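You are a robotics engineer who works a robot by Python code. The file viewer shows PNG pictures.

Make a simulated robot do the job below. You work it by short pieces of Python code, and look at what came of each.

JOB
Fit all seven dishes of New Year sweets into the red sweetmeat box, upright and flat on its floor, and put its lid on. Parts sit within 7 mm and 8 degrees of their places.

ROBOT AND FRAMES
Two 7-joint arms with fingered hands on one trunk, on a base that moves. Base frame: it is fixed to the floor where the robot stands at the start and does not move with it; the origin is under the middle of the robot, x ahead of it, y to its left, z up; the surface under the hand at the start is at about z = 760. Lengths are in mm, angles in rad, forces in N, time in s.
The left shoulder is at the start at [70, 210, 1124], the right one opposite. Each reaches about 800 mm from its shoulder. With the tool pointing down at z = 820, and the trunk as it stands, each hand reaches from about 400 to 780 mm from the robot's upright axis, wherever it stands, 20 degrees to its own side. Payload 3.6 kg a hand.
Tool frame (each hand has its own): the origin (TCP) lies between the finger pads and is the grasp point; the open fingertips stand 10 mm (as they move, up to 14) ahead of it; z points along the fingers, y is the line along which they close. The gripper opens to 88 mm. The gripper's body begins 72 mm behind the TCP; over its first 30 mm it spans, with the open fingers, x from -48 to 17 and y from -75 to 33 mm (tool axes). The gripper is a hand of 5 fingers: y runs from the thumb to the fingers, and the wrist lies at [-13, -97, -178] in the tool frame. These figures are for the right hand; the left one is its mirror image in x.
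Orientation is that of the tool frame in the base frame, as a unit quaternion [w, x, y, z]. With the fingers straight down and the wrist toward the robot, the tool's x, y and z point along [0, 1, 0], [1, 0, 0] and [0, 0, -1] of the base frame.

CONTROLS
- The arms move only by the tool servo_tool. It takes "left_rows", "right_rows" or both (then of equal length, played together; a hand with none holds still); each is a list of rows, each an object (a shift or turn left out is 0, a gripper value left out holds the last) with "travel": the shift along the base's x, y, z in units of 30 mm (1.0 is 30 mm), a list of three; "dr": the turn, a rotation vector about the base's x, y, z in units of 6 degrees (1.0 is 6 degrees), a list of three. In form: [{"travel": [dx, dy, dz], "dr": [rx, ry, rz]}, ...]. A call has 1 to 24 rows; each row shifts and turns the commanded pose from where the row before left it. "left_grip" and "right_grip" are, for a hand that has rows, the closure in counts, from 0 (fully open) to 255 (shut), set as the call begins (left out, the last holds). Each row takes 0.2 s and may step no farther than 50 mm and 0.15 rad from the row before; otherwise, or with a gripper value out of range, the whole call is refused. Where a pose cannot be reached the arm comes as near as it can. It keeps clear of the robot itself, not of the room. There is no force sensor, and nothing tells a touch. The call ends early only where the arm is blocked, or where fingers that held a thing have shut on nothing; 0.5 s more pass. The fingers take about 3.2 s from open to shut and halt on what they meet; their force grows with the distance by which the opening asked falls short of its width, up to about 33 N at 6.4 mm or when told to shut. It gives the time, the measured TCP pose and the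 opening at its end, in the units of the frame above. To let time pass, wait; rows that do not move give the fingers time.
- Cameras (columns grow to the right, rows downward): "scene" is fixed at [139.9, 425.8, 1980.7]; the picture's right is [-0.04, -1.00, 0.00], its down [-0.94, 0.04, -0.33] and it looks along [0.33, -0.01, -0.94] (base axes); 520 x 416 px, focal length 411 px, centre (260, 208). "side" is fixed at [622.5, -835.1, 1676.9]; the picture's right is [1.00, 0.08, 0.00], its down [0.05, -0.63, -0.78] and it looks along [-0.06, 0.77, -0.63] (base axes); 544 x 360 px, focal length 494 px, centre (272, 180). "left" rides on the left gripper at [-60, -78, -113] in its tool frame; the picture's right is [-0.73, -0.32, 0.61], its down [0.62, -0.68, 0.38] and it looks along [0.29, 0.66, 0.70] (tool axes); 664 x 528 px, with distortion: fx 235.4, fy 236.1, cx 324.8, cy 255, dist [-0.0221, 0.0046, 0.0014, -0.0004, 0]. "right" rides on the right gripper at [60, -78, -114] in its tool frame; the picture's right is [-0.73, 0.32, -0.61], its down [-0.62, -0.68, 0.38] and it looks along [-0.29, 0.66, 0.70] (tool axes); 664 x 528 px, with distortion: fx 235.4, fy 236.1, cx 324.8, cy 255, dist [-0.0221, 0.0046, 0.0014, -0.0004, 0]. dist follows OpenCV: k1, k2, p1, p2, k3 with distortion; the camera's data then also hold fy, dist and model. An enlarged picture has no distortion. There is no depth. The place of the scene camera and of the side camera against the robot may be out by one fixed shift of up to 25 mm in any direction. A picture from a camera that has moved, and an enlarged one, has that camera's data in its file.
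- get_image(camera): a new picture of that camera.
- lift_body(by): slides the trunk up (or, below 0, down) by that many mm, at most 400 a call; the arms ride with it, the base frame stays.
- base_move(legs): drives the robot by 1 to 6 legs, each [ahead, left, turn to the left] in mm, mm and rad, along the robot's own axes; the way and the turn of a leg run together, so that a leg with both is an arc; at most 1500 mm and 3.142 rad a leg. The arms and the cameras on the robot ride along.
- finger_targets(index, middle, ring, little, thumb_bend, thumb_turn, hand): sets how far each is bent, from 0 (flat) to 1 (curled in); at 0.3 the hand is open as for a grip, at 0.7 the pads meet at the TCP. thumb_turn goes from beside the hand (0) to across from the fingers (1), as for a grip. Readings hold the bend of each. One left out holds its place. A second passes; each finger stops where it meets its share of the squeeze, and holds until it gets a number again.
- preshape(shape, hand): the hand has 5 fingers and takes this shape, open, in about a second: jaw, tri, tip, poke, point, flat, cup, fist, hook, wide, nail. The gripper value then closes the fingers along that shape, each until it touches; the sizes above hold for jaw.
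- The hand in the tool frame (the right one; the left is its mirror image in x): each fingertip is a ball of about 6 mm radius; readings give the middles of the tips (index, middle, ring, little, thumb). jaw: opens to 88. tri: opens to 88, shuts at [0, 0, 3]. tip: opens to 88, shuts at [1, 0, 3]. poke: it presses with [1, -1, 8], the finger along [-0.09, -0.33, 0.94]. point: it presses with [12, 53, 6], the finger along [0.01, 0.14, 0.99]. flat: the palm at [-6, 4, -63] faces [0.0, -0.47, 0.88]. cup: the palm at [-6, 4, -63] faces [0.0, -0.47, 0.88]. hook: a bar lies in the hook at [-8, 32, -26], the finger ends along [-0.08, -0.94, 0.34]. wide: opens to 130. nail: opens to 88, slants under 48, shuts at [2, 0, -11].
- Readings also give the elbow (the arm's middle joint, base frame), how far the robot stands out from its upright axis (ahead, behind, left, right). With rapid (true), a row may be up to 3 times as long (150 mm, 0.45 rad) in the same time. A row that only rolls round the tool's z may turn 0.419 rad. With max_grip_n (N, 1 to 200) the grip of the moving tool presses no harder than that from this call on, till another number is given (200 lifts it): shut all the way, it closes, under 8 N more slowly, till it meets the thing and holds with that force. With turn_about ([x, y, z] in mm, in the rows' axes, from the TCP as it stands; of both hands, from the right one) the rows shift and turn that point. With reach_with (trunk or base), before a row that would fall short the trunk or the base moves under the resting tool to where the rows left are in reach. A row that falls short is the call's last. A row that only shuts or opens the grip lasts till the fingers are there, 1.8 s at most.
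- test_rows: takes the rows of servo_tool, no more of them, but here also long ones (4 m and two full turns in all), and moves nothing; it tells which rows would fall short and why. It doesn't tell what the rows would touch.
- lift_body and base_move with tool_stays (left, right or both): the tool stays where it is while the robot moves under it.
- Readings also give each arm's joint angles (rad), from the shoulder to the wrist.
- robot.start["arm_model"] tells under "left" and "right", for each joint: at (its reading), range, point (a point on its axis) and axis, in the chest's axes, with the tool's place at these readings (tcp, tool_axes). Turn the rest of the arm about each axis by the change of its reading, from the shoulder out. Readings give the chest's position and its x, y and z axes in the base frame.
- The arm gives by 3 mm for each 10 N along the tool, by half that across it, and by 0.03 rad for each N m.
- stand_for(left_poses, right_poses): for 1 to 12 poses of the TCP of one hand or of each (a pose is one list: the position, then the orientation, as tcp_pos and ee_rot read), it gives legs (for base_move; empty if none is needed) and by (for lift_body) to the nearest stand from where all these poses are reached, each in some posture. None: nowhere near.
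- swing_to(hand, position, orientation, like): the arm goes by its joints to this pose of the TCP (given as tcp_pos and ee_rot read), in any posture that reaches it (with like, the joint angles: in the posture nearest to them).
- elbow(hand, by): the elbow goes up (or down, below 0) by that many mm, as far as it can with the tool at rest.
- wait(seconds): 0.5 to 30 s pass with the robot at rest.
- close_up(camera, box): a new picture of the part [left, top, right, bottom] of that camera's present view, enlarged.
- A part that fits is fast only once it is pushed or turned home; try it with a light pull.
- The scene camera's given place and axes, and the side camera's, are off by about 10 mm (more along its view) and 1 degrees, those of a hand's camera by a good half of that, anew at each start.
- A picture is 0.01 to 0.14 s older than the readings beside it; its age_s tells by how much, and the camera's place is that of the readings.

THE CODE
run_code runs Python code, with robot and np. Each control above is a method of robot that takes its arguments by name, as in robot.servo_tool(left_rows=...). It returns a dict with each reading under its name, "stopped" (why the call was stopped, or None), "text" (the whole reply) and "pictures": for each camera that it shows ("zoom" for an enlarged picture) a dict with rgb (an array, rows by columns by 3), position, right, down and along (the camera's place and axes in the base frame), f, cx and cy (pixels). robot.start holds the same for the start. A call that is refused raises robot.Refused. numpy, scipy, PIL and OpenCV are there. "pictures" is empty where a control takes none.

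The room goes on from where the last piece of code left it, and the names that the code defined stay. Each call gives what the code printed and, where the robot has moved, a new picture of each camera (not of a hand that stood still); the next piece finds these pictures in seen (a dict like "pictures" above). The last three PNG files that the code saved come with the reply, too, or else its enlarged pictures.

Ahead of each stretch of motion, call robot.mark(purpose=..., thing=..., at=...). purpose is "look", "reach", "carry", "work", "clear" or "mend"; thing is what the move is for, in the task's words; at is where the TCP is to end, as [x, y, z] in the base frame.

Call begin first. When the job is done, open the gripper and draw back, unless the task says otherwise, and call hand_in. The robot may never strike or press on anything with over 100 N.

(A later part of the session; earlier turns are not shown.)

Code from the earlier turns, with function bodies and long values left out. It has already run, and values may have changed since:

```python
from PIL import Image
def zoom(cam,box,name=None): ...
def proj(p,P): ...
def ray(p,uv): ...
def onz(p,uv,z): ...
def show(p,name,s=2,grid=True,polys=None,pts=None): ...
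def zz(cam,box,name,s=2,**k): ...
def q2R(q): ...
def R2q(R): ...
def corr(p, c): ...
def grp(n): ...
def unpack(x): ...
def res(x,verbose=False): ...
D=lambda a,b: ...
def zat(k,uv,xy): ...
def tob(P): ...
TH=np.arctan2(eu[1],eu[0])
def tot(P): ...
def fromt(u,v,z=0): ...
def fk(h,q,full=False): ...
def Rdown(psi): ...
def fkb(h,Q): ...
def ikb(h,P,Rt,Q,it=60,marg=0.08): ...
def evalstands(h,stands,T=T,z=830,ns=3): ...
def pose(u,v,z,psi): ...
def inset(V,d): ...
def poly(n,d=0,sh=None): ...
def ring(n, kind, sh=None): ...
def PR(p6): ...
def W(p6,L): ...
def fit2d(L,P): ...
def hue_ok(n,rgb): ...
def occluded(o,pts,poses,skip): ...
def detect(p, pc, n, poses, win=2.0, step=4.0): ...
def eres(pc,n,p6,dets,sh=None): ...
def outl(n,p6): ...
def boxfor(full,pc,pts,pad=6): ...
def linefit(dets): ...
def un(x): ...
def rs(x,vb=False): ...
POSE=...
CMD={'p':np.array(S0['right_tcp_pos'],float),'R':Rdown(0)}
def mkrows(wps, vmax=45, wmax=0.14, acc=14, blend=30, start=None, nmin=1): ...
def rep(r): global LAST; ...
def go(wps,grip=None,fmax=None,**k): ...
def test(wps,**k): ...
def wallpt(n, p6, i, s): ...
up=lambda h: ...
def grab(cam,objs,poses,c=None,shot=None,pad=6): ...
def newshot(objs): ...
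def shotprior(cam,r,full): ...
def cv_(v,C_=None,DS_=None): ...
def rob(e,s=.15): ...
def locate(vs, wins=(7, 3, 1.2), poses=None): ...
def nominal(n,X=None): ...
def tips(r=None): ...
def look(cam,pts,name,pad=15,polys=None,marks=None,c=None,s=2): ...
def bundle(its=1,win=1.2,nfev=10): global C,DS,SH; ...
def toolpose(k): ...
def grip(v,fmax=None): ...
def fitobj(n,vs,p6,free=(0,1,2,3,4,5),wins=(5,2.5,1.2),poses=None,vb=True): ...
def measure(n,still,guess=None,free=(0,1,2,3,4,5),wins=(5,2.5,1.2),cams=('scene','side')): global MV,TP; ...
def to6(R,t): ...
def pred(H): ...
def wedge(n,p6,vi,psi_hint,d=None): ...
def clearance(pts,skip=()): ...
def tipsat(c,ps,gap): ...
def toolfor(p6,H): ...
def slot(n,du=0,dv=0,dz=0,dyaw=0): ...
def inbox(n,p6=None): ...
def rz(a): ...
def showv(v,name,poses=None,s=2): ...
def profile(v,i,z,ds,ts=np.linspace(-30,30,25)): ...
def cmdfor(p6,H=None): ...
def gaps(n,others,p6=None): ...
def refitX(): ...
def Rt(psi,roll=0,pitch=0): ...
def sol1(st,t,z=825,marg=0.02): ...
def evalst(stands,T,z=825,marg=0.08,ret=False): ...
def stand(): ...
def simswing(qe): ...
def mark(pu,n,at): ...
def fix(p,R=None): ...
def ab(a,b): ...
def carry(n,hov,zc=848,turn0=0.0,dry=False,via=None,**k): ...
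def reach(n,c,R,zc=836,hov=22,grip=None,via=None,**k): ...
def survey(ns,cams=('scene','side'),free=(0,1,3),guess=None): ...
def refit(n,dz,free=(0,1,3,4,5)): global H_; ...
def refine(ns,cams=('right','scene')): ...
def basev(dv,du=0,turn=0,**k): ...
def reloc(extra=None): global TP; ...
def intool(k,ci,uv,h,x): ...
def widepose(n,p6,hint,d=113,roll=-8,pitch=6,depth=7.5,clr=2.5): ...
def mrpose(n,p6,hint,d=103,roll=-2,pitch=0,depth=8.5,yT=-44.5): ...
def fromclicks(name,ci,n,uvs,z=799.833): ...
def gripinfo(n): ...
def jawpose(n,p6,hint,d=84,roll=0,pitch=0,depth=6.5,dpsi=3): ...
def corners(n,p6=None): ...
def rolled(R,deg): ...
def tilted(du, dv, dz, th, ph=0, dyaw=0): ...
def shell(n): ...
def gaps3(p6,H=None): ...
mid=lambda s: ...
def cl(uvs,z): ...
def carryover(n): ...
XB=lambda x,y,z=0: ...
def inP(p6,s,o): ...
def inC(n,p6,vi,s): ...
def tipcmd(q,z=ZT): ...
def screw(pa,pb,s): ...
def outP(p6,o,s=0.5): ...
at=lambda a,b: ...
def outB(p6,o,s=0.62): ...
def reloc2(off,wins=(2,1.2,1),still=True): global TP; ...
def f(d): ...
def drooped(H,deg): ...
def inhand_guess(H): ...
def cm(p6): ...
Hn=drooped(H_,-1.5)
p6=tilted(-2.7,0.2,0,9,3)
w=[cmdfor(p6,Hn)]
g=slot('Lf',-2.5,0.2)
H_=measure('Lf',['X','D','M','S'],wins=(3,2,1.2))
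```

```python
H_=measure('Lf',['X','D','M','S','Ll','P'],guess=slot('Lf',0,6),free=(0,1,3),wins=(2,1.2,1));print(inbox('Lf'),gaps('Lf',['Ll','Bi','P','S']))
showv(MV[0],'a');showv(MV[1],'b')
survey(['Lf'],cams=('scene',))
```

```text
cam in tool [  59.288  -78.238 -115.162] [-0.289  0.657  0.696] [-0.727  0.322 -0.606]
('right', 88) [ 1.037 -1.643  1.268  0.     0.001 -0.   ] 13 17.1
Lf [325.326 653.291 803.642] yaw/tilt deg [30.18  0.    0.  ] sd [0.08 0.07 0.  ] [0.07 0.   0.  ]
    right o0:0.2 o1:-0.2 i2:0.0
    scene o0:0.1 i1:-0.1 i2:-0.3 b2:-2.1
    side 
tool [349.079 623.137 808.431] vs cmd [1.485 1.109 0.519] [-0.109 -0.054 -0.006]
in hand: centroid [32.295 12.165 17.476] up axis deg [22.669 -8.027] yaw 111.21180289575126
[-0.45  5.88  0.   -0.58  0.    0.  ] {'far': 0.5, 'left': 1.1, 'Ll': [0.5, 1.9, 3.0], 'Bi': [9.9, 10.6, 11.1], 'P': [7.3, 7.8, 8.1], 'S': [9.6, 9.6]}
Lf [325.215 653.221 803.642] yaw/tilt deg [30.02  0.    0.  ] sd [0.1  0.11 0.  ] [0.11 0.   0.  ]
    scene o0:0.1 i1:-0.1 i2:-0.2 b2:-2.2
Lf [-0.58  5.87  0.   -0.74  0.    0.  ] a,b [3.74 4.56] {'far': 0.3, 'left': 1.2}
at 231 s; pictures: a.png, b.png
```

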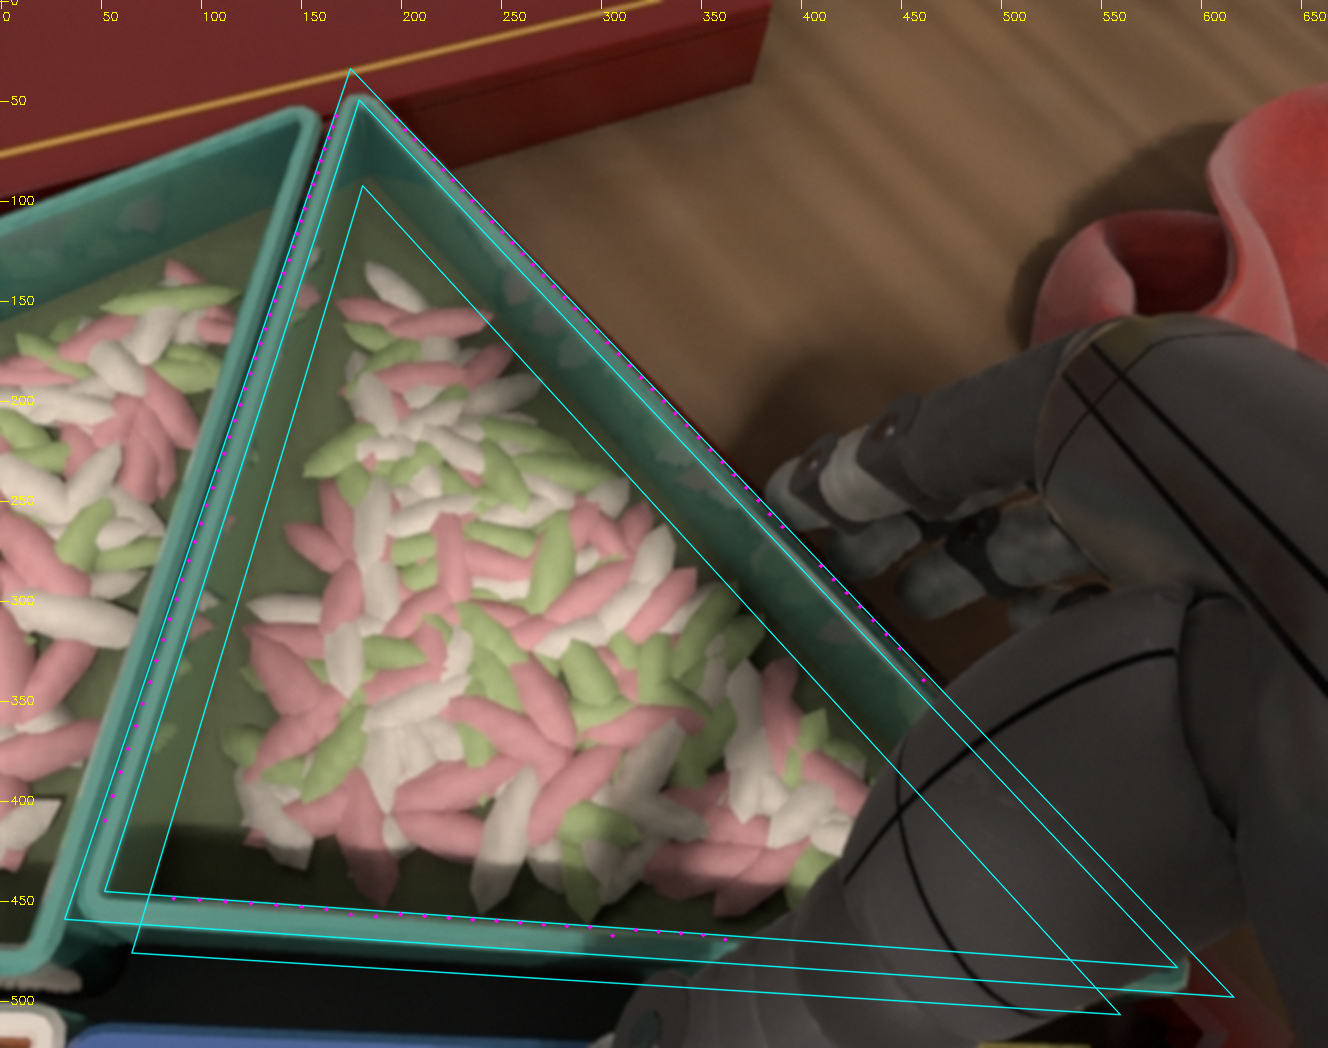

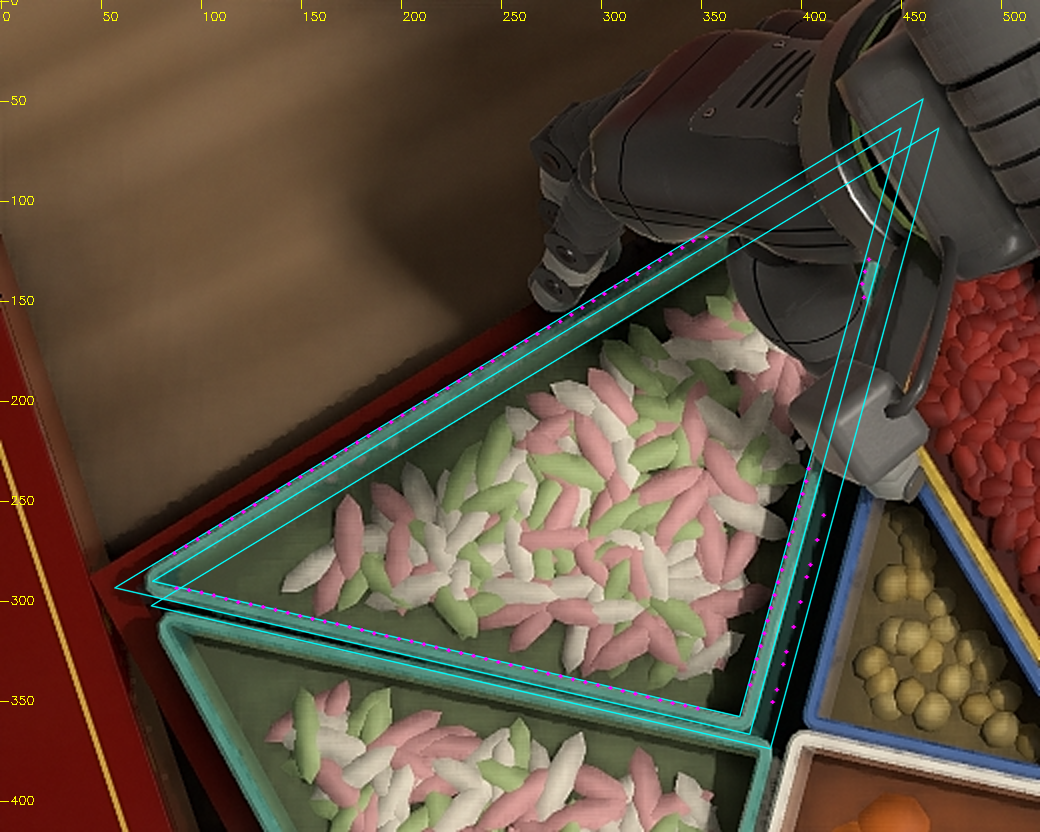

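```python
ex,ey=PR(POSE['X'])[:,0],PR(POSE['X'])[:,1]
La=slot('Lf',-0.5,5.88,0,-0.65);Lb=slot('Lf',-2.5,2.2)
def inL(p6,o,s=0.39):
    V=poly('Lf');return W(p6,[np.r_[V[2]*(1-s)+V[0]*s+o*np.array([1,1])/2**.5,0]])[0]
Rn=Rt(POSE['X'][3]+np.radians(28),8,-4);TT=np.array([0,-47.5,1.8])
th_=lambda q,z:fix(np.r_[q[:2],z]-Rn@TT,Rn)
qs=inL(La,8.3)+3*ex+5.5*ey;qe=inL(Lb,8.3)
w=[(CMD['p']+6*ex+3*ey+up(6),None),th_(qs,814),th_(qs,798.3),th_(qe,798.3)]
for p,R in w[1:]: print(np.round((p+TP[0]-CMD['p']+np.array(LAST['right_fingertips'])@R.T-POSE['X'][:3])@PR(POSE['X'])).tolist())
mark('mend','Lf',w[-1][0])
go(w,blend=4,vmax=10,acc=4,wmax=.07)
H_=measure('Lf',['X','D','M','S','Ll','P'],guess=Lb,free=(0,1,3),wins=(3,2,1.2));print(inbox('Lf'),gaps('Lf',['Ll','Bi','P','S']))
showv(MV[0],'a');showv(MV[1],'b')
```

```text
[[133.0, 23.0, 34.0], [140.0, 11.0, 32.0], [146.0, -2.0, 34.0], [150.0, -17.0, 46.0], [51.0, -25.0, 28.0]]
[[133.0, 23.0, 18.0], [140.0, 11.0, 16.0], [146.0, -2.0, 18.0], [150.0, -17.0, 30.0], [51.0, -25.0, 13.0]]
[[128.0, 14.0, 18.0], [135.0, 1.0, 16.0], [141.0, -11.0, 18.0], [145.0, -26.0, 30.0], [46.0, -34.0, 13.0]]
t 233.7 stopped None tcp [347.2 644.6 802.6] err [ 0.337  0.226 -0.24 ] rot err deg [-0.379 -0.073 -0.042]
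 gap 78.1 [0.34, 0.33, 0.33, 0.34, 0.35, 0.98] [[5.3, 46.2, 3.1], [-9.7, 47.3, 3.6], [-23.2, 46.9, -0.7], [-36.4, 44.5, -14.5], [-0.6, -47.2, 2.0]]
 q [1.269, 0.606, -1.602, 1.461, 0.641, -1.0, 1.456] elbow [450.7, 280.0, 1042.2] base [8.6, 78.2, 1.257] chest [7.6, 82.2, 1122.7]
cam in tool [  58.996  -78.924 -113.489] [-0.289  0.657  0.696] [-0.726  0.322 -0.607]
('right', 89) [ 1.122 -2.117  1.491  0.001  0.001 -0.001] 9 3.8
Lf [324.601 647.944 803.642] yaw/tilt deg [29.89  0.    0.  ] sd [0.1  0.12 0.  ] [0.08 0.   0.  ]
    right o0:-0.1 i2:-0.1
    scene o0:0.5 i1:-0.1
    side 
tool [348.463 645.803 802.721] vs cmd [ 1.6    1.43  -0.119] [-0.199 -0.084 -0.038]
in hand: centroid [ 21.433 -10.662   1.327] up axis deg [7.9   3.885] yaw 118.57028860224523
[-3.81  1.65  0.   -0.88  0.    0.  ] {'far': 3.3, 'left': 5.5, 'right': 7.8, 'Ll': [0.9, 1.0, 3.0, 3.1], 'Bi': [4.4, 5.5, 6.0], 'P': [1.5, 2.2, 2.6], 'S': [4.7, 4.7]}
at 234 s; pictures: scene, right, side, a.png, b.png
```

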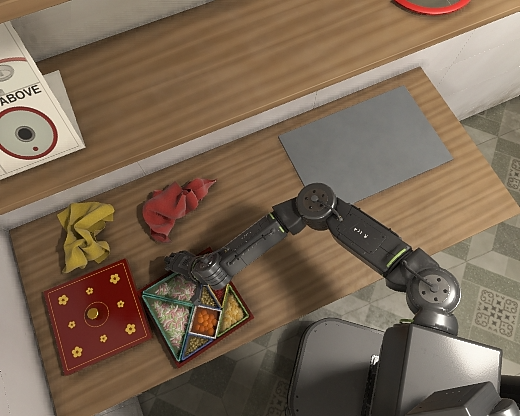

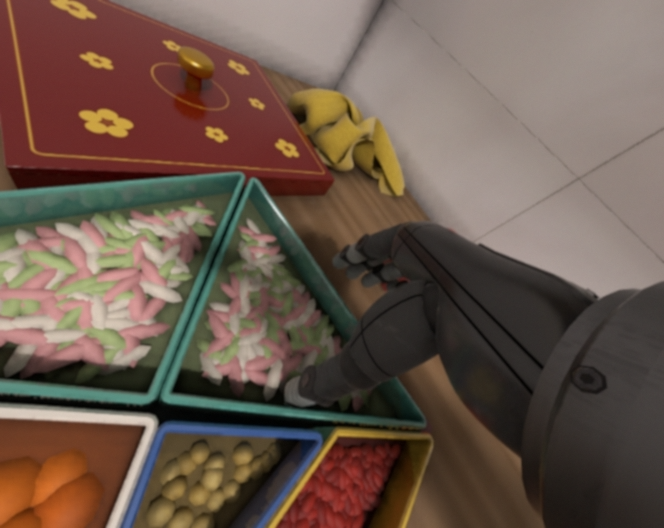

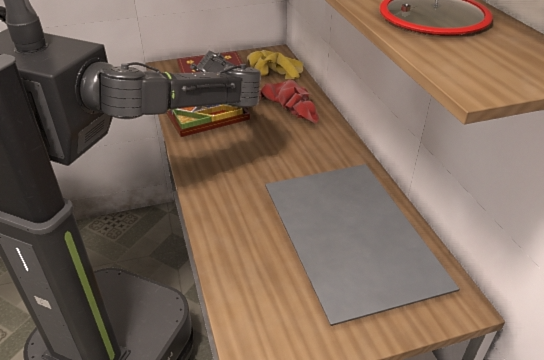

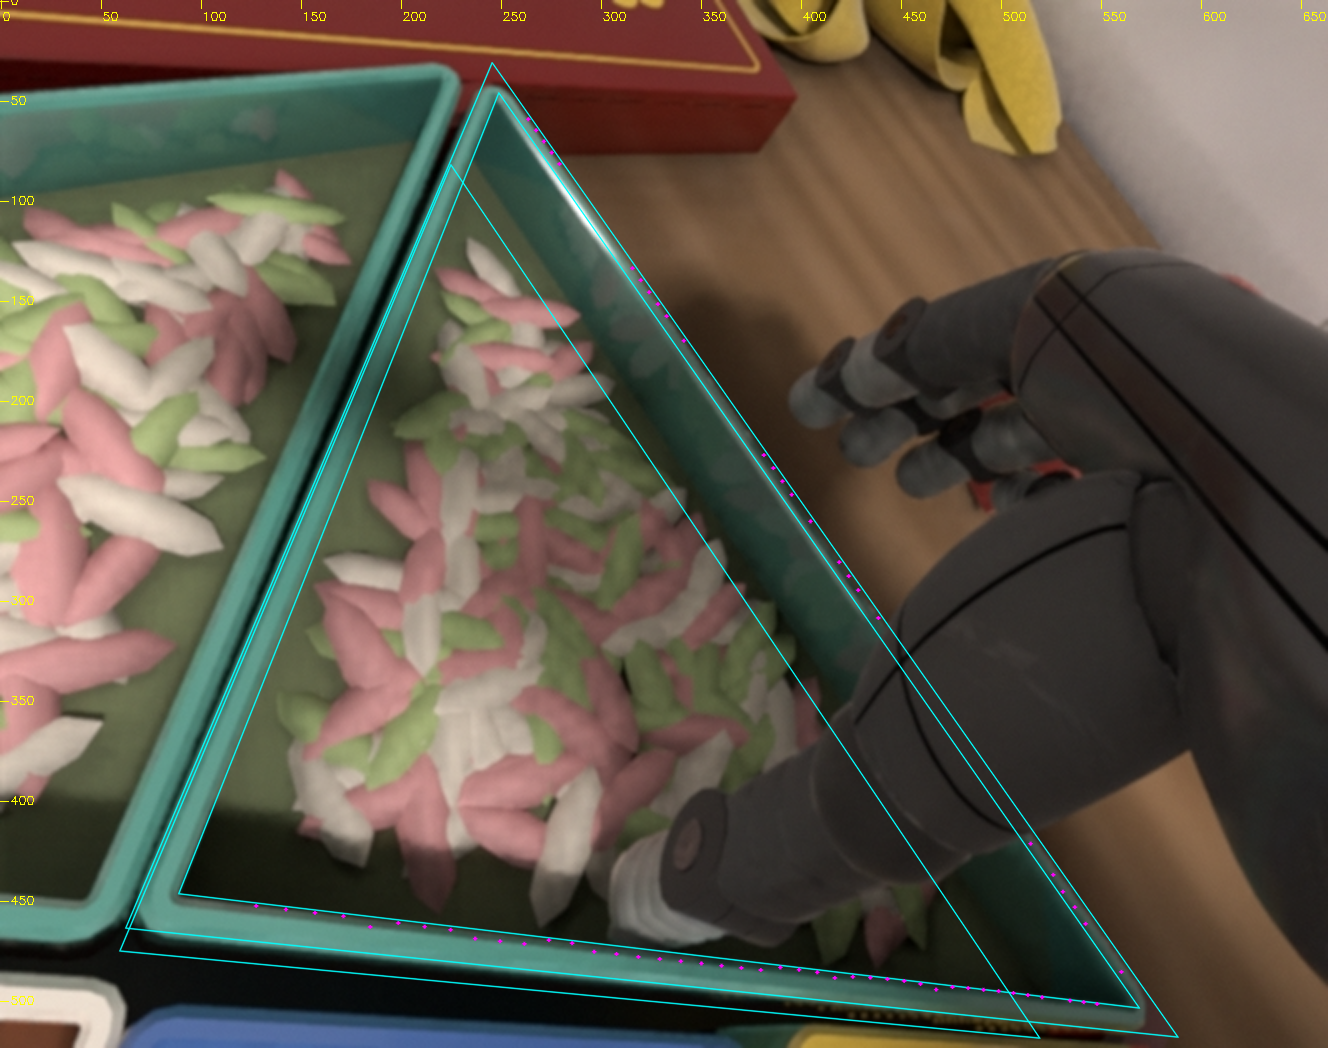

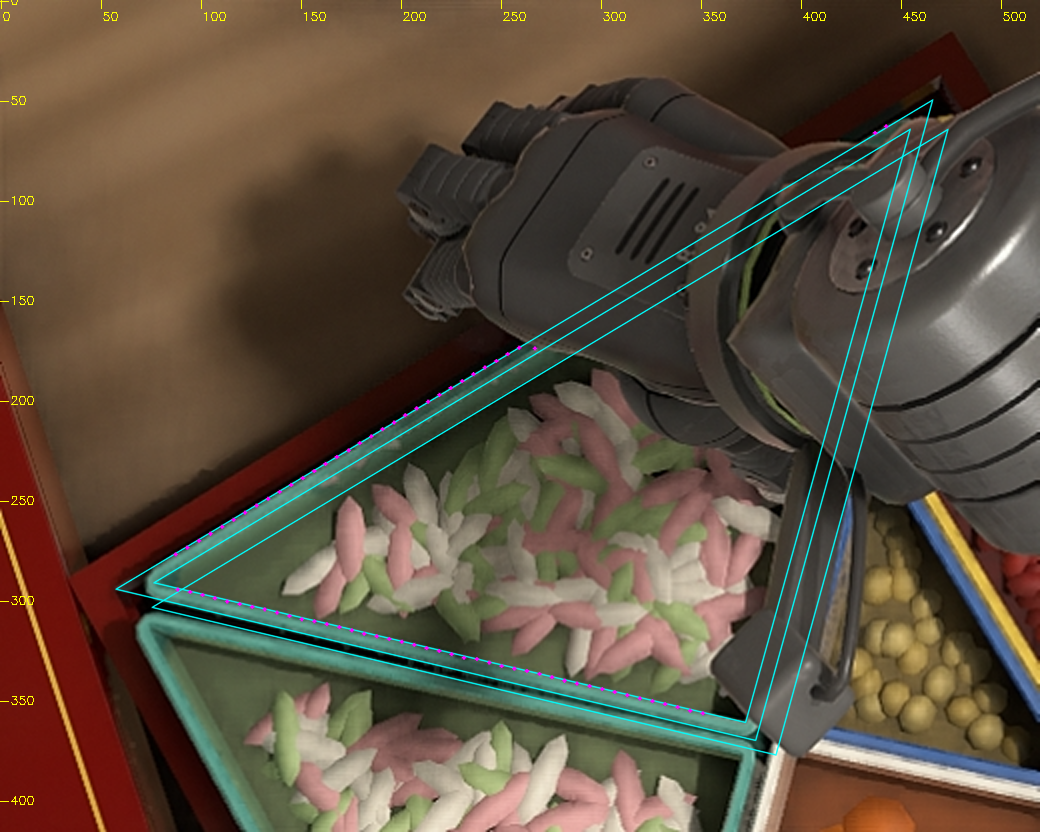

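```python
print(stand(),tot(POSE['D'][:3]),tot(np.array(LAST['left_tcp_pos'])),tot(np.array(LAST['left_elbow'])),LAST['stands out'])
uk,vk,_=tot(POSE['D'][:3]);DV=160
Rk=Rt(TH+np.radians(62))
w=[(CMD['p']+3*ex+4*ey+up(4),None),(CMD['p']+5*ex+6*ey+up(32),None),(fromt(uk-2,vk-DV-1,842),Rk)]
k=dict(blend=12,vmax=30,acc=9)
txt=robot.test_rows(right_rows=mkrows(w+[(fromt(uk-2,vk-DV-1,800),Rk)],**k)[0])['text'];print(txt)
if txt.startswith('every'):
    mark('reach','D',np.r_[POSE['D'][:2],803])
    go(w,**k)
    survey(['X','M','S','Bi','P','Bo','Ll','Lf'],cams=('scene','side'))
    look('side',W(POSE['X'],[[-125,-125,-25],[125,125,20],[-125,125,0],[125,-125,20]]),'b',pad=5)
    Image.fromarray(robot.get_image(camera='left')['pictures']['left']['rgb']).save('c.png')
```

```text
(np.float64(36.56521632067422), np.float64(69.65762668525466), np.float64(50.600421121993996), 1122.7) [555.47  731.126 785.238] [ -89.893  624.894 1036.8  ] [-358.318  386.992 1082.4  ] [701.0, 267.0, 564.0, 427.0]
every row is in reach
right fingertips at the last pose, as now bent (base frame): [[308.0, 779.0, 797.0], [322.0, 778.0, 797.0], [336.0, 776.0, 800.0], [348.0, 773.0, 814.0], [302.0, 686.0, 798.0]]
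t 236.7 stopped None tcp [306.2 733.  841.1] err [-0.825  0.123 -0.9  ] rot err deg [ 0.114 -0.007 -0.187]
 gap 79.5 [0.34, 0.33, 0.33, 0.34, 0.33, 0.98] [[5.3, 46.2, 3.1], [-9.7, 47.3, 3.6], [-23.2, 46.9, -0.7], [-36.4, 44.5, -14.5], [0.3, -48.4, 2.6]]
 q [1.388, 0.255, -1.576, 0.867, 1.126, -0.843, 0.579] elbow [368.0, 348.1, 1069.0] base [8.6, 78.2, 1.257] chest [6.9, 81.8, 1125.0]
X [265.634 610.979 785.707] yaw/tilt deg [30.8  0.   0. ] sd [0.07 0.08 0.  ] [0.05 0.   0.  ]
    scene o0:-0.0 o1:-0.1 o2:-0.0
    side o1:0.1 o3:0.1
M [239.798 508.756 803.642] yaw/tilt deg [30.82  0.    0.  ] sd [0.1  0.07 0.  ] [0.1 0.  0. ]
    scene o0:0.1 o1:0.1 i2:0.0
    side o1:-0.0 i0:0.2 i2:-0.1
S [217.726 579.643 803.642] yaw/tilt deg [30.81  0.    0.  ] sd [0.08 0.09 0.  ] [0.21 0.   0.  ]
    scene o0:-0.4 o3:0.1 i2:-0.0
    side o0:0.1 o1:0.0 i2:0.4 i3:0.1
Bi [282.196 575.04  803.642] yaw/tilt deg [30.75  0.    0.  ] sd [0.11 0.12 0.  ] [0.26 0.   0.  ]
    scene o2:-0.1 i0:-0.0
    side o0:-0.2 o2:0.2 i1:0.5
P [329.62  551.519 803.642] yaw/tilt deg [30.95  0.    0.  ] sd [0.16 0.08 0.  ] [0.11 0.   0.  ]
    scene o0:0.0 o2:-0.2 i3:-0.2
    side o1:0.0 o2:0.2 i0:0.3 i3:0.3
Bo [159.384 607.258 803.642] yaw/tilt deg [30.66  0.    0.  ] sd [0.13 0.13 0.  ] [0.2 0.  0. ]
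    scene o2:-0.1 i0:0.2
    side i0:0.1 i1:0.2
Ll [224.027 673.023 803.642] yaw/tilt deg [30.81  0.    0.  ] sd [0.1  0.08 0.  ] [0.08 0.   0.  ]
    scene o0:0.0 o2:-0.2 i1:-0.1
    side i1:0.1 i2:-0.2
Lf [324.379 647.075 803.642] yaw/tilt deg [29.88  0.    0.  ] sd [0.08 0.09 0.  ] [0.11 0.   0.  ]
    scene i1:0.0 i2:-0.0
    side o0:-0.1 o1:-0.1 i2:0.2
M [-1.25 -1.3   0.    0.02  0.    0.  ] a,b [-1.8  -0.04] {'near': -0.2, 'right': -0.3, 'S': [-0.1, -0.1, 1.9], 'Bi': [3.9], 'P': [-0.1, 0.0], 'Bo': [10.2, 10.2]}
S [-2.24 -2.39  0.    0.02  0.    0.  ] a,b [-3.27 -0.11] {'near': 0.5, 'M': [-0.1, -0.1, 1.9], 'Bi': [0.2, 0.2, 0.4, 1.3], 'P': [5.8, 5.8], 'Bo': [-0.2, -0.1, 0.0, 1.7], 'Ll': [2.7, 2.7, 3.5], 'Lf': [3.5, 3.5]}
Bi [-4.17 -2.71  0.   -0.05  0.    0.  ] a,b [-4.86  1.03] {'M': [3.9], 'S': [0.2, 0.2, 0.4, 1.3], 'P': [-0.1, 0.3, 0.4], 'Ll': [8.7, 8.7], 'Lf': [3.5, 4.5, 5.1]}
P [-2.96 -1.4   0.    0.15  0.    0.  ] a,b [-3.08  1.1 ] {'far': 9.6, 'right': -0.4, 'M': [-0.1, 0.0], 'S': [5.8, 5.8], 'Bi': [-0.1, 0.3, 0.4], 'Lf': [0.3, 1.1, 1.5]}
Bo [-1.57 -3.76  0.   -0.14  0.    0.  ] a,b [-3.77 -1.55] {'near': -0.6, 'M': [10.2, 10.2], 'S': [-0.2, -0.1, 0.0, 1.7], 'Ll': [3.1, 3.3, 4.5]}
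Ll [-3.97  1.32  0.    0.01  0.    0.  ] a,b [-1.87  3.74] {'near': 2.7, 'left': -0.3, 'S': [2.7, 2.7, 3.5], 'Bi': [8.7, 8.7], 'Bo': [3.1, 3.3, 4.5], 'Lf': [0.6, 0.6, 2.9, 2.9]}
Lf [-4.34  0.93  0.   -0.91  0.    0.  ] a,b [-2.41  3.73] {'far': 3.8, 'left': 6.3, 'right': 7.1, 'S': [3.5, 3.5], 'Bi': [3.5, 4.5, 5.1], 'P': [0.3, 1.1, 1.5], 'Ll': [0.6, 0.6, 2.9, 2.9]}
at 237 s; pictures: scene, right, side, b.png, c.png
```

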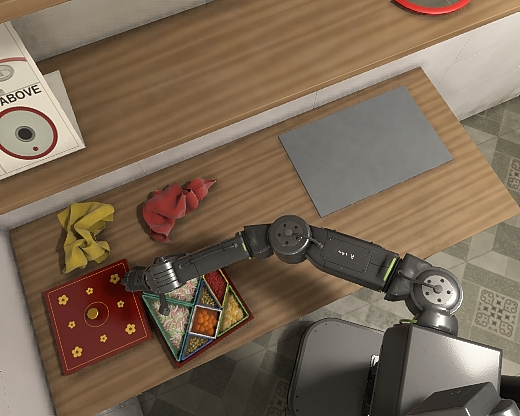

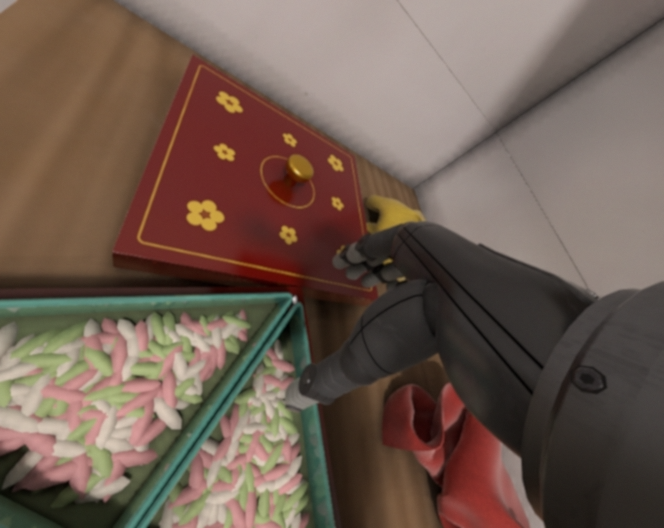

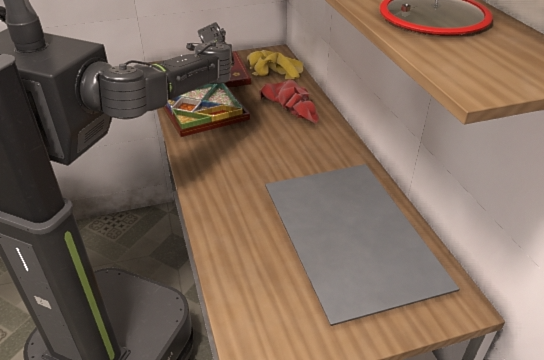

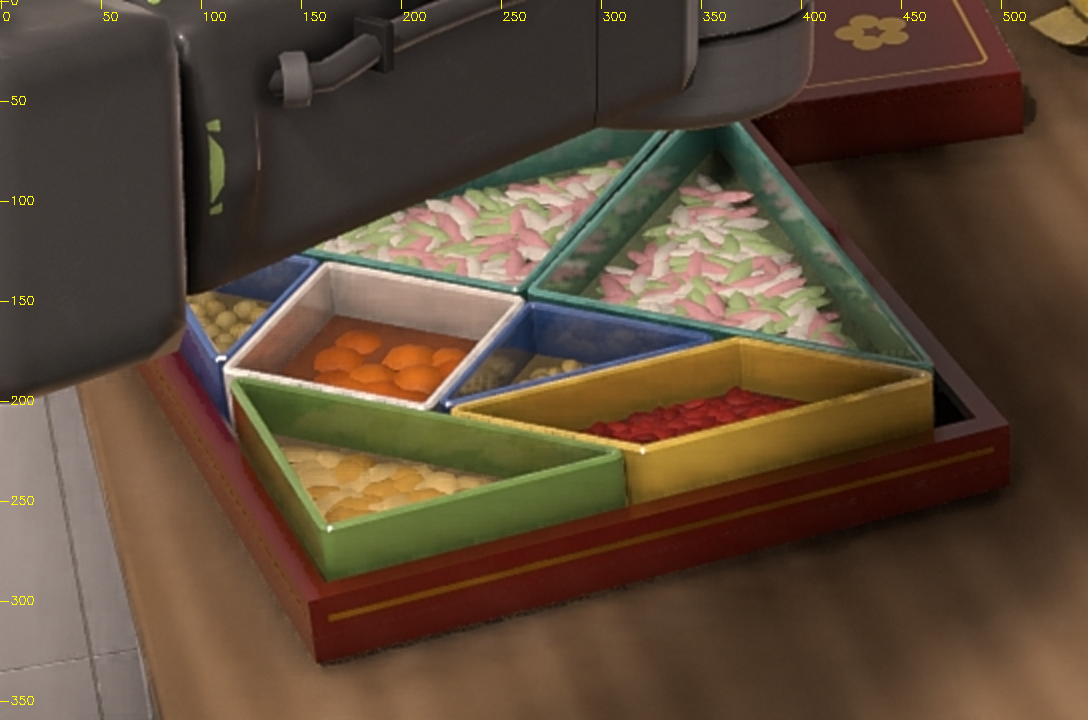

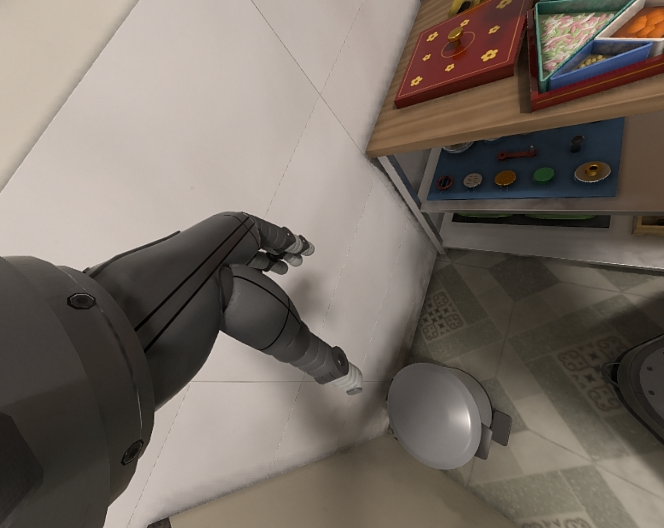

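```python
basev(152,du=-3)
r=robot.preshape(shape='tri',hand='right');rep(r)
print(tot(CMD['p']))
```

```text
t 238.7 stopped None tcp [249.4 871.1 842.1] err [0. 0. 0.] rot err deg [0. 0. 0.]
 gap 79.5 [0.34, 0.33, 0.33, 0.34, 0.33, 0.98] [[5.3, 46.2, 3.1], [-9.7, 47.3, 3.6], [-23.2, 46.9, -0.7], [-36.4, 44.5, -14.5], [0.3, -48.4, 2.6]]
 q [1.386, 0.257, -1.576, 0.867, 1.126, -0.843, 0.578] elbow [310.1, 491.7, 1067.5] base [-52.6, 220.2, 1.256] chest [-51.4, 220.2, 1124.1]
(np.float64(31.452056890377158), np.float64(224.19983969076446), np.float64(50.54312534248092), 1124.1) 0.307, -0.0009], [-0.0003, 0.0021, 1.0]]
t 239.6 stopped None tcp [249.  871.6 841.6] err [-0.4  0.5 -0.5] rot err deg [-0.007 -0.114 -0.   ]
 gap 81.4 [0.32, 0.3, 0.94, 0.93, 0.35, 0.98] [[6.2, 46.0, 3.4], [-6.5, 50.2, 2.6], [-21.5, -6.4, -45.4], [-31.7, -8.3, -46.0], [0.2, -49.5, 1.3]]
 q [1.386, 0.255, -1.576, 0.866, 1.126, -0.843, 0.578] elbow [310.1, 491.7, 1067.5] base [-52.6, 220.2, 1.256] chest [-51.6, 219.7, 1124.6]
[550.305 719.847 842.1  ]
at 240 s; pictures: scene, right, left, side
```

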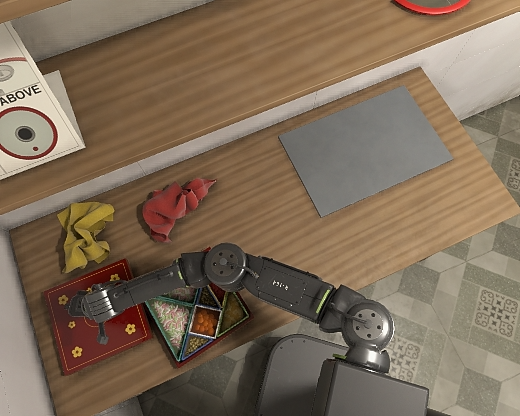

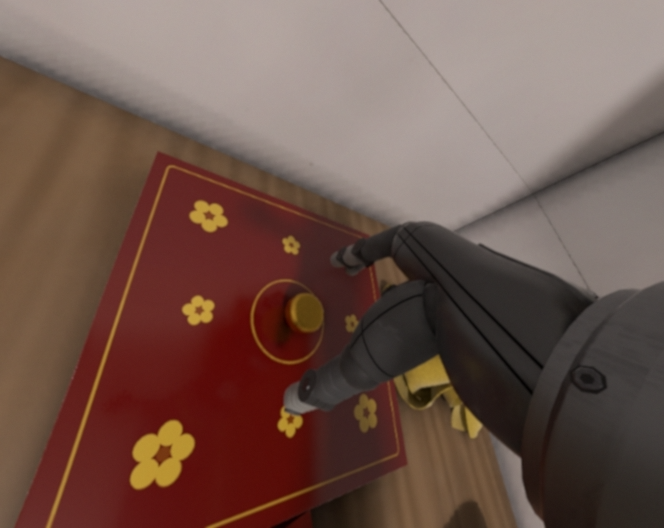

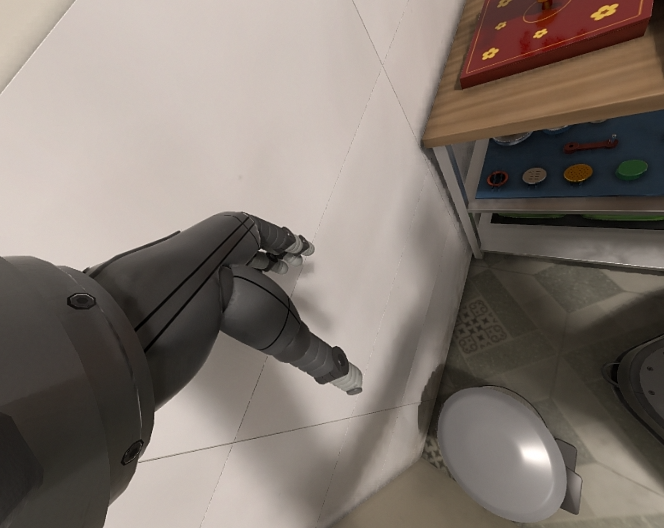

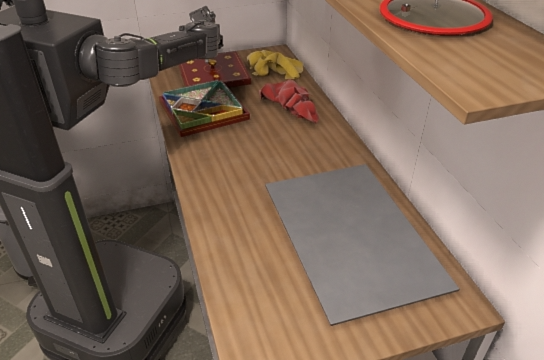

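```python
D0=POSE['D'].copy()
measure('D',[],free=(0,1,3));POSE['D']=D0.copy()
reloc2(np.array([0,0,0]),wins=(7,4,2,1.2))
an=np.linspace(0,2*np.pi,40)
ring=lambda r,z,p6=None:W(POSE['D'] if p6 is None else p6,np.c_[r*np.cos(an),r*np.sin(an),np.full(40,z)])
showv(MV[0],'a')
look('right',np.vstack([ring(40,0),ring(15,28)]),'b',pad=8,polys=[ring(15,17),ring(15,28),ring(6.5,0),ring(35,0)],c=cv_(MV[0]))
for n in ['M','S','Bi','P','Bo','Ll','Lf']:
    vs=sum([grab(c,[n],POSE,shot=-1)[0] for c in ('scene','side')],[]);q=fitobj(n,vs,POSE[n],wins=(1.5,1.2),vb=False);print(n,inbox(n,q),np.round(corners(n,q)[:,2]-772.6,1))
look('side',np.vstack([ring(40,0),ring(15,28)]),'c',pad=8,polys=[ring(15,17),ring(15,28),ring(6.5,0),ring(35,0)])
```

```text
cam in tool [  59.041  -76.862 -115.047] [-0.29   0.654  0.698] [-0.726  0.325 -0.606]
D [250.084 883.495 785.238] yaw/tilt deg [21.27  0.    0.  ] sd [0.06 0.07 0.  ] [0.04 0.   0.  ]
    right o0:-1.7 o1:1.7 o2:1.8 o3:-1.3
    scene o0:0.0 o1:-0.0 o2:-0.1 o3:-0.0
    side o1:-0.2 o2:-0.2 o3:-0.1
tool [249.246 871.49  841.815] vs cmd [-0.154  0.39  -0.285] [-0.154 -0.006 -0.079]
in hand: centroid [ 0.504 12.062 56.569] up axis deg [ 0.097 -0.044] yaw 151.8853654789484
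('right', 90) [-0.047 -1.158  1.972  0.001  0.003 -0.001] 4 0.9
tool [249.965 874.049 841.683] [ 0.565  2.949 -0.417] [-0.042 -0.145 -0.092]
Traceback (most recent call last):
  File "code115", line 9, in <module>
    vs=sum([grab(c,[n],POSE,shot=-1)[0] for c in ('scene','side')],[]);q=fitobj(n,vs,POSE[n],wins=(1.5,1.2),vb=False);print(n,inbox(n,q),np.round(corners(n,q)[:,2]-772.6,1))
                                                                         ~~~~~~^^^^^^^^^^^^^^^^^^^^^^^^^^^^^^^^^^^^^^
  File "code22", line 6, in fitobj
    for v in vs: v['det']=detect(v['p'],corr(v['p'],cv_(v)),n,poses,win=w,step=3);v['ln']=linefit(v['det'])
                          ~~~~~~^^^^^^^^^^^^^^^^^^^^^^^^^^^^^^^^^^^^^^^^^^^^^^^^^
  File "code12", line 55, in detect
    L,r=ring(n,kind);V=W(p6,L)
        ~~~~^^^^^^^^
  File "code115", line 5, in <lambda>
    ring=lambda r,z,p6=None:W(POSE['D'] if p6 is None else p6,np.c_[r*np.cos(an),r*np.sin(an),np.full(40,z)])
                                                                    ~^~~~~~~~~~~
numpy._core._exceptions._UFuncNoLoopError: ufunc 'multiply' did not contain a loop with signature matching types (dtype('<U1'), dtype('float64')) -> None
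at 245 s; pictures: a.png, b.png
```

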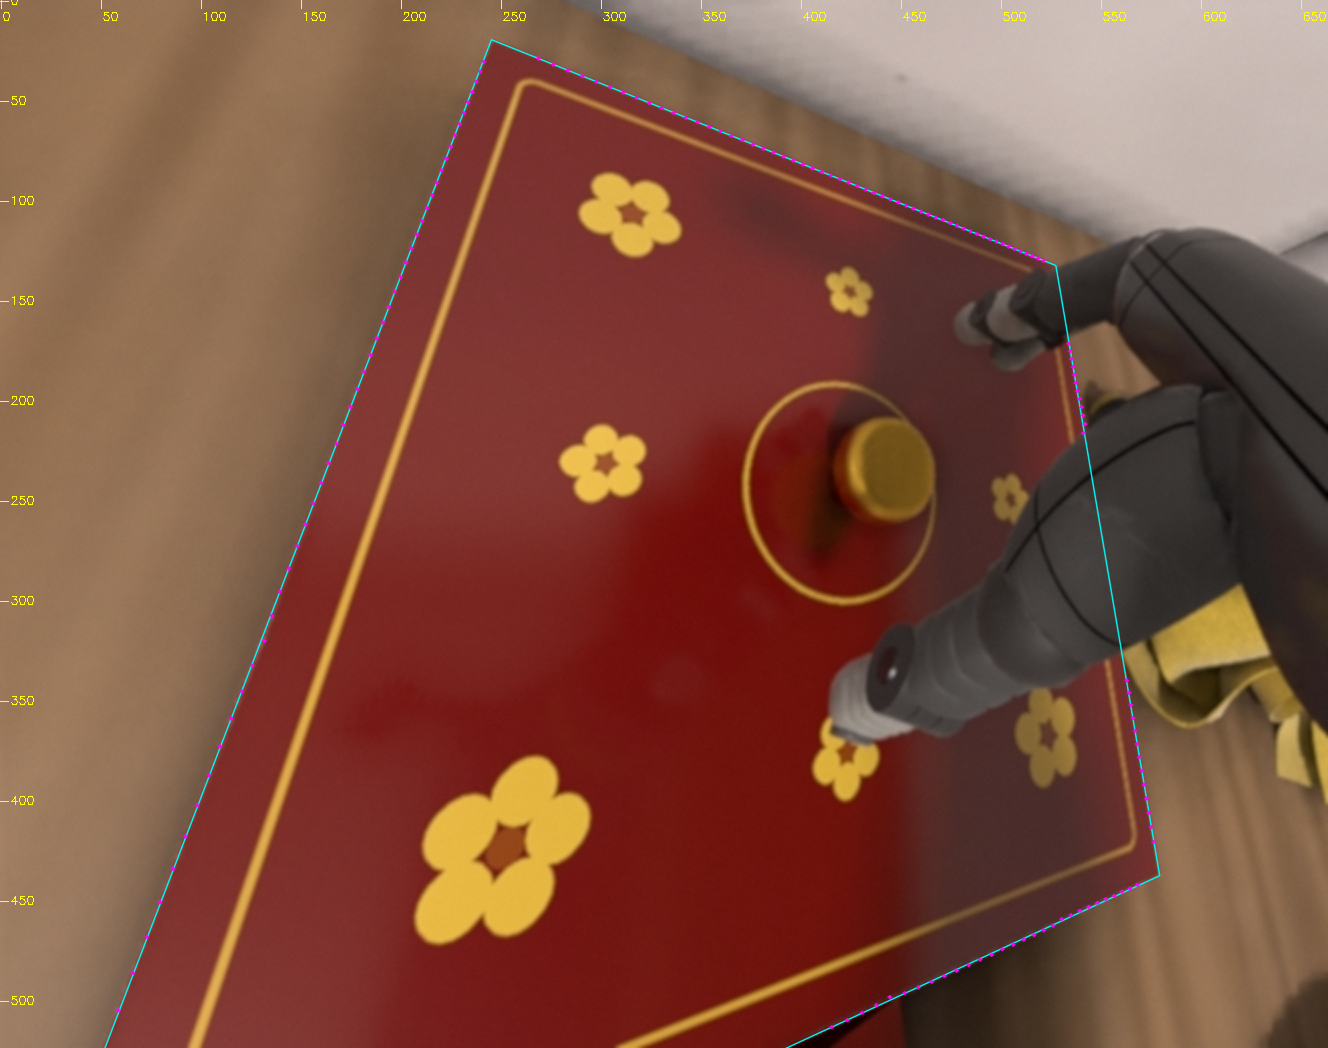

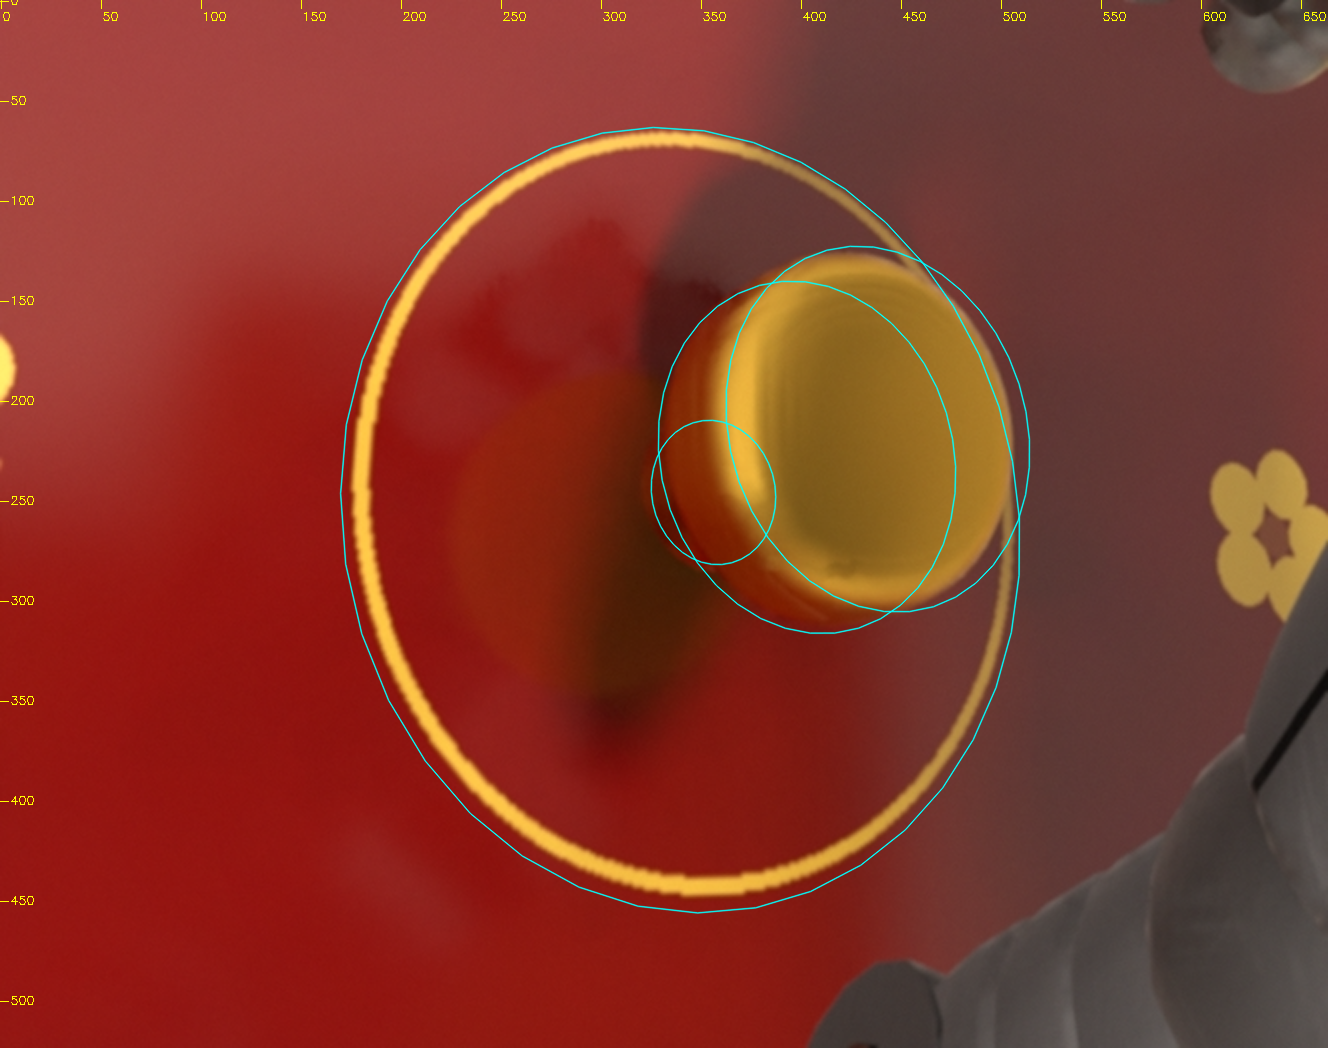

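```python
import linecache,ast
circ=ring;found=[]
for i in range(0,116):
    src=''.join(linecache.getlines('code%d'%i))
    if 'def ring' in src or 'ring=' in src:
        for nd in ast.parse(src).body:
            if isinstance(nd,ast.FunctionDef) and nd.name=='ring': found.append((i,ast.get_source_segment(src,nd)))
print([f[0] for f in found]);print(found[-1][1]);exec(found[-1][1])
for n in ['M','S','Bi','P','Bo','Ll','Lf']:
    vs=sum([grab(c,[n],POSE,shot=-1)[0] for c in ('scene','side')],[]);q=fitobj(n,vs,POSE[n],wins=(1.5,1.2),vb=False);print(n,inbox(n,q),np.round(corners(n,q)[:,2]-772.6,1))
look('side',np.vstack([circ(40,0),circ(15,28)]),'c',pad=8,polys=[circ(15,17),circ(15,26),circ(6.5,0),circ(33,0)])
look('side',W(POSE['X'],[[-125,-125,-25],[125,125,20],[-125,125,20],[125,-125,20]]),'b',pad=5)
look('left',W(POSE['D'],[[-125,-60,-25],[40,125,30],[-125,125,-25],[40,-40,30]]),'a',pad=5,c=np.zeros(6))
```

```text
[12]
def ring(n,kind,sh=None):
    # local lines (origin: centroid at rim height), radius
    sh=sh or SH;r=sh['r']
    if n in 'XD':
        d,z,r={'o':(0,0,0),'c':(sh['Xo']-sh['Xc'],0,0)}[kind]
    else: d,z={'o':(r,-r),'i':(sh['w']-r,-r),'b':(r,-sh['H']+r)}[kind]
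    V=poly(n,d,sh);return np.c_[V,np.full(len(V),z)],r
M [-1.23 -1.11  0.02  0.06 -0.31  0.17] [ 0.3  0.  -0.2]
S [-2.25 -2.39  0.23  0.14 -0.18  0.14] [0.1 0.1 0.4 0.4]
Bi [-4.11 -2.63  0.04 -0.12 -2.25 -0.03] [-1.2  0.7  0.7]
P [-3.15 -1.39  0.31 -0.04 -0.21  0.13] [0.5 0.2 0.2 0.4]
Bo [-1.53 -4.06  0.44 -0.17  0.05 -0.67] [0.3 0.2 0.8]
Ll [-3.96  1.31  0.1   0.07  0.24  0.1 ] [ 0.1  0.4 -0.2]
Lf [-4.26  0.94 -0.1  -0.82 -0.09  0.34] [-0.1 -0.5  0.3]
at 250 s; pictures: c.png, b.png, a.png
```

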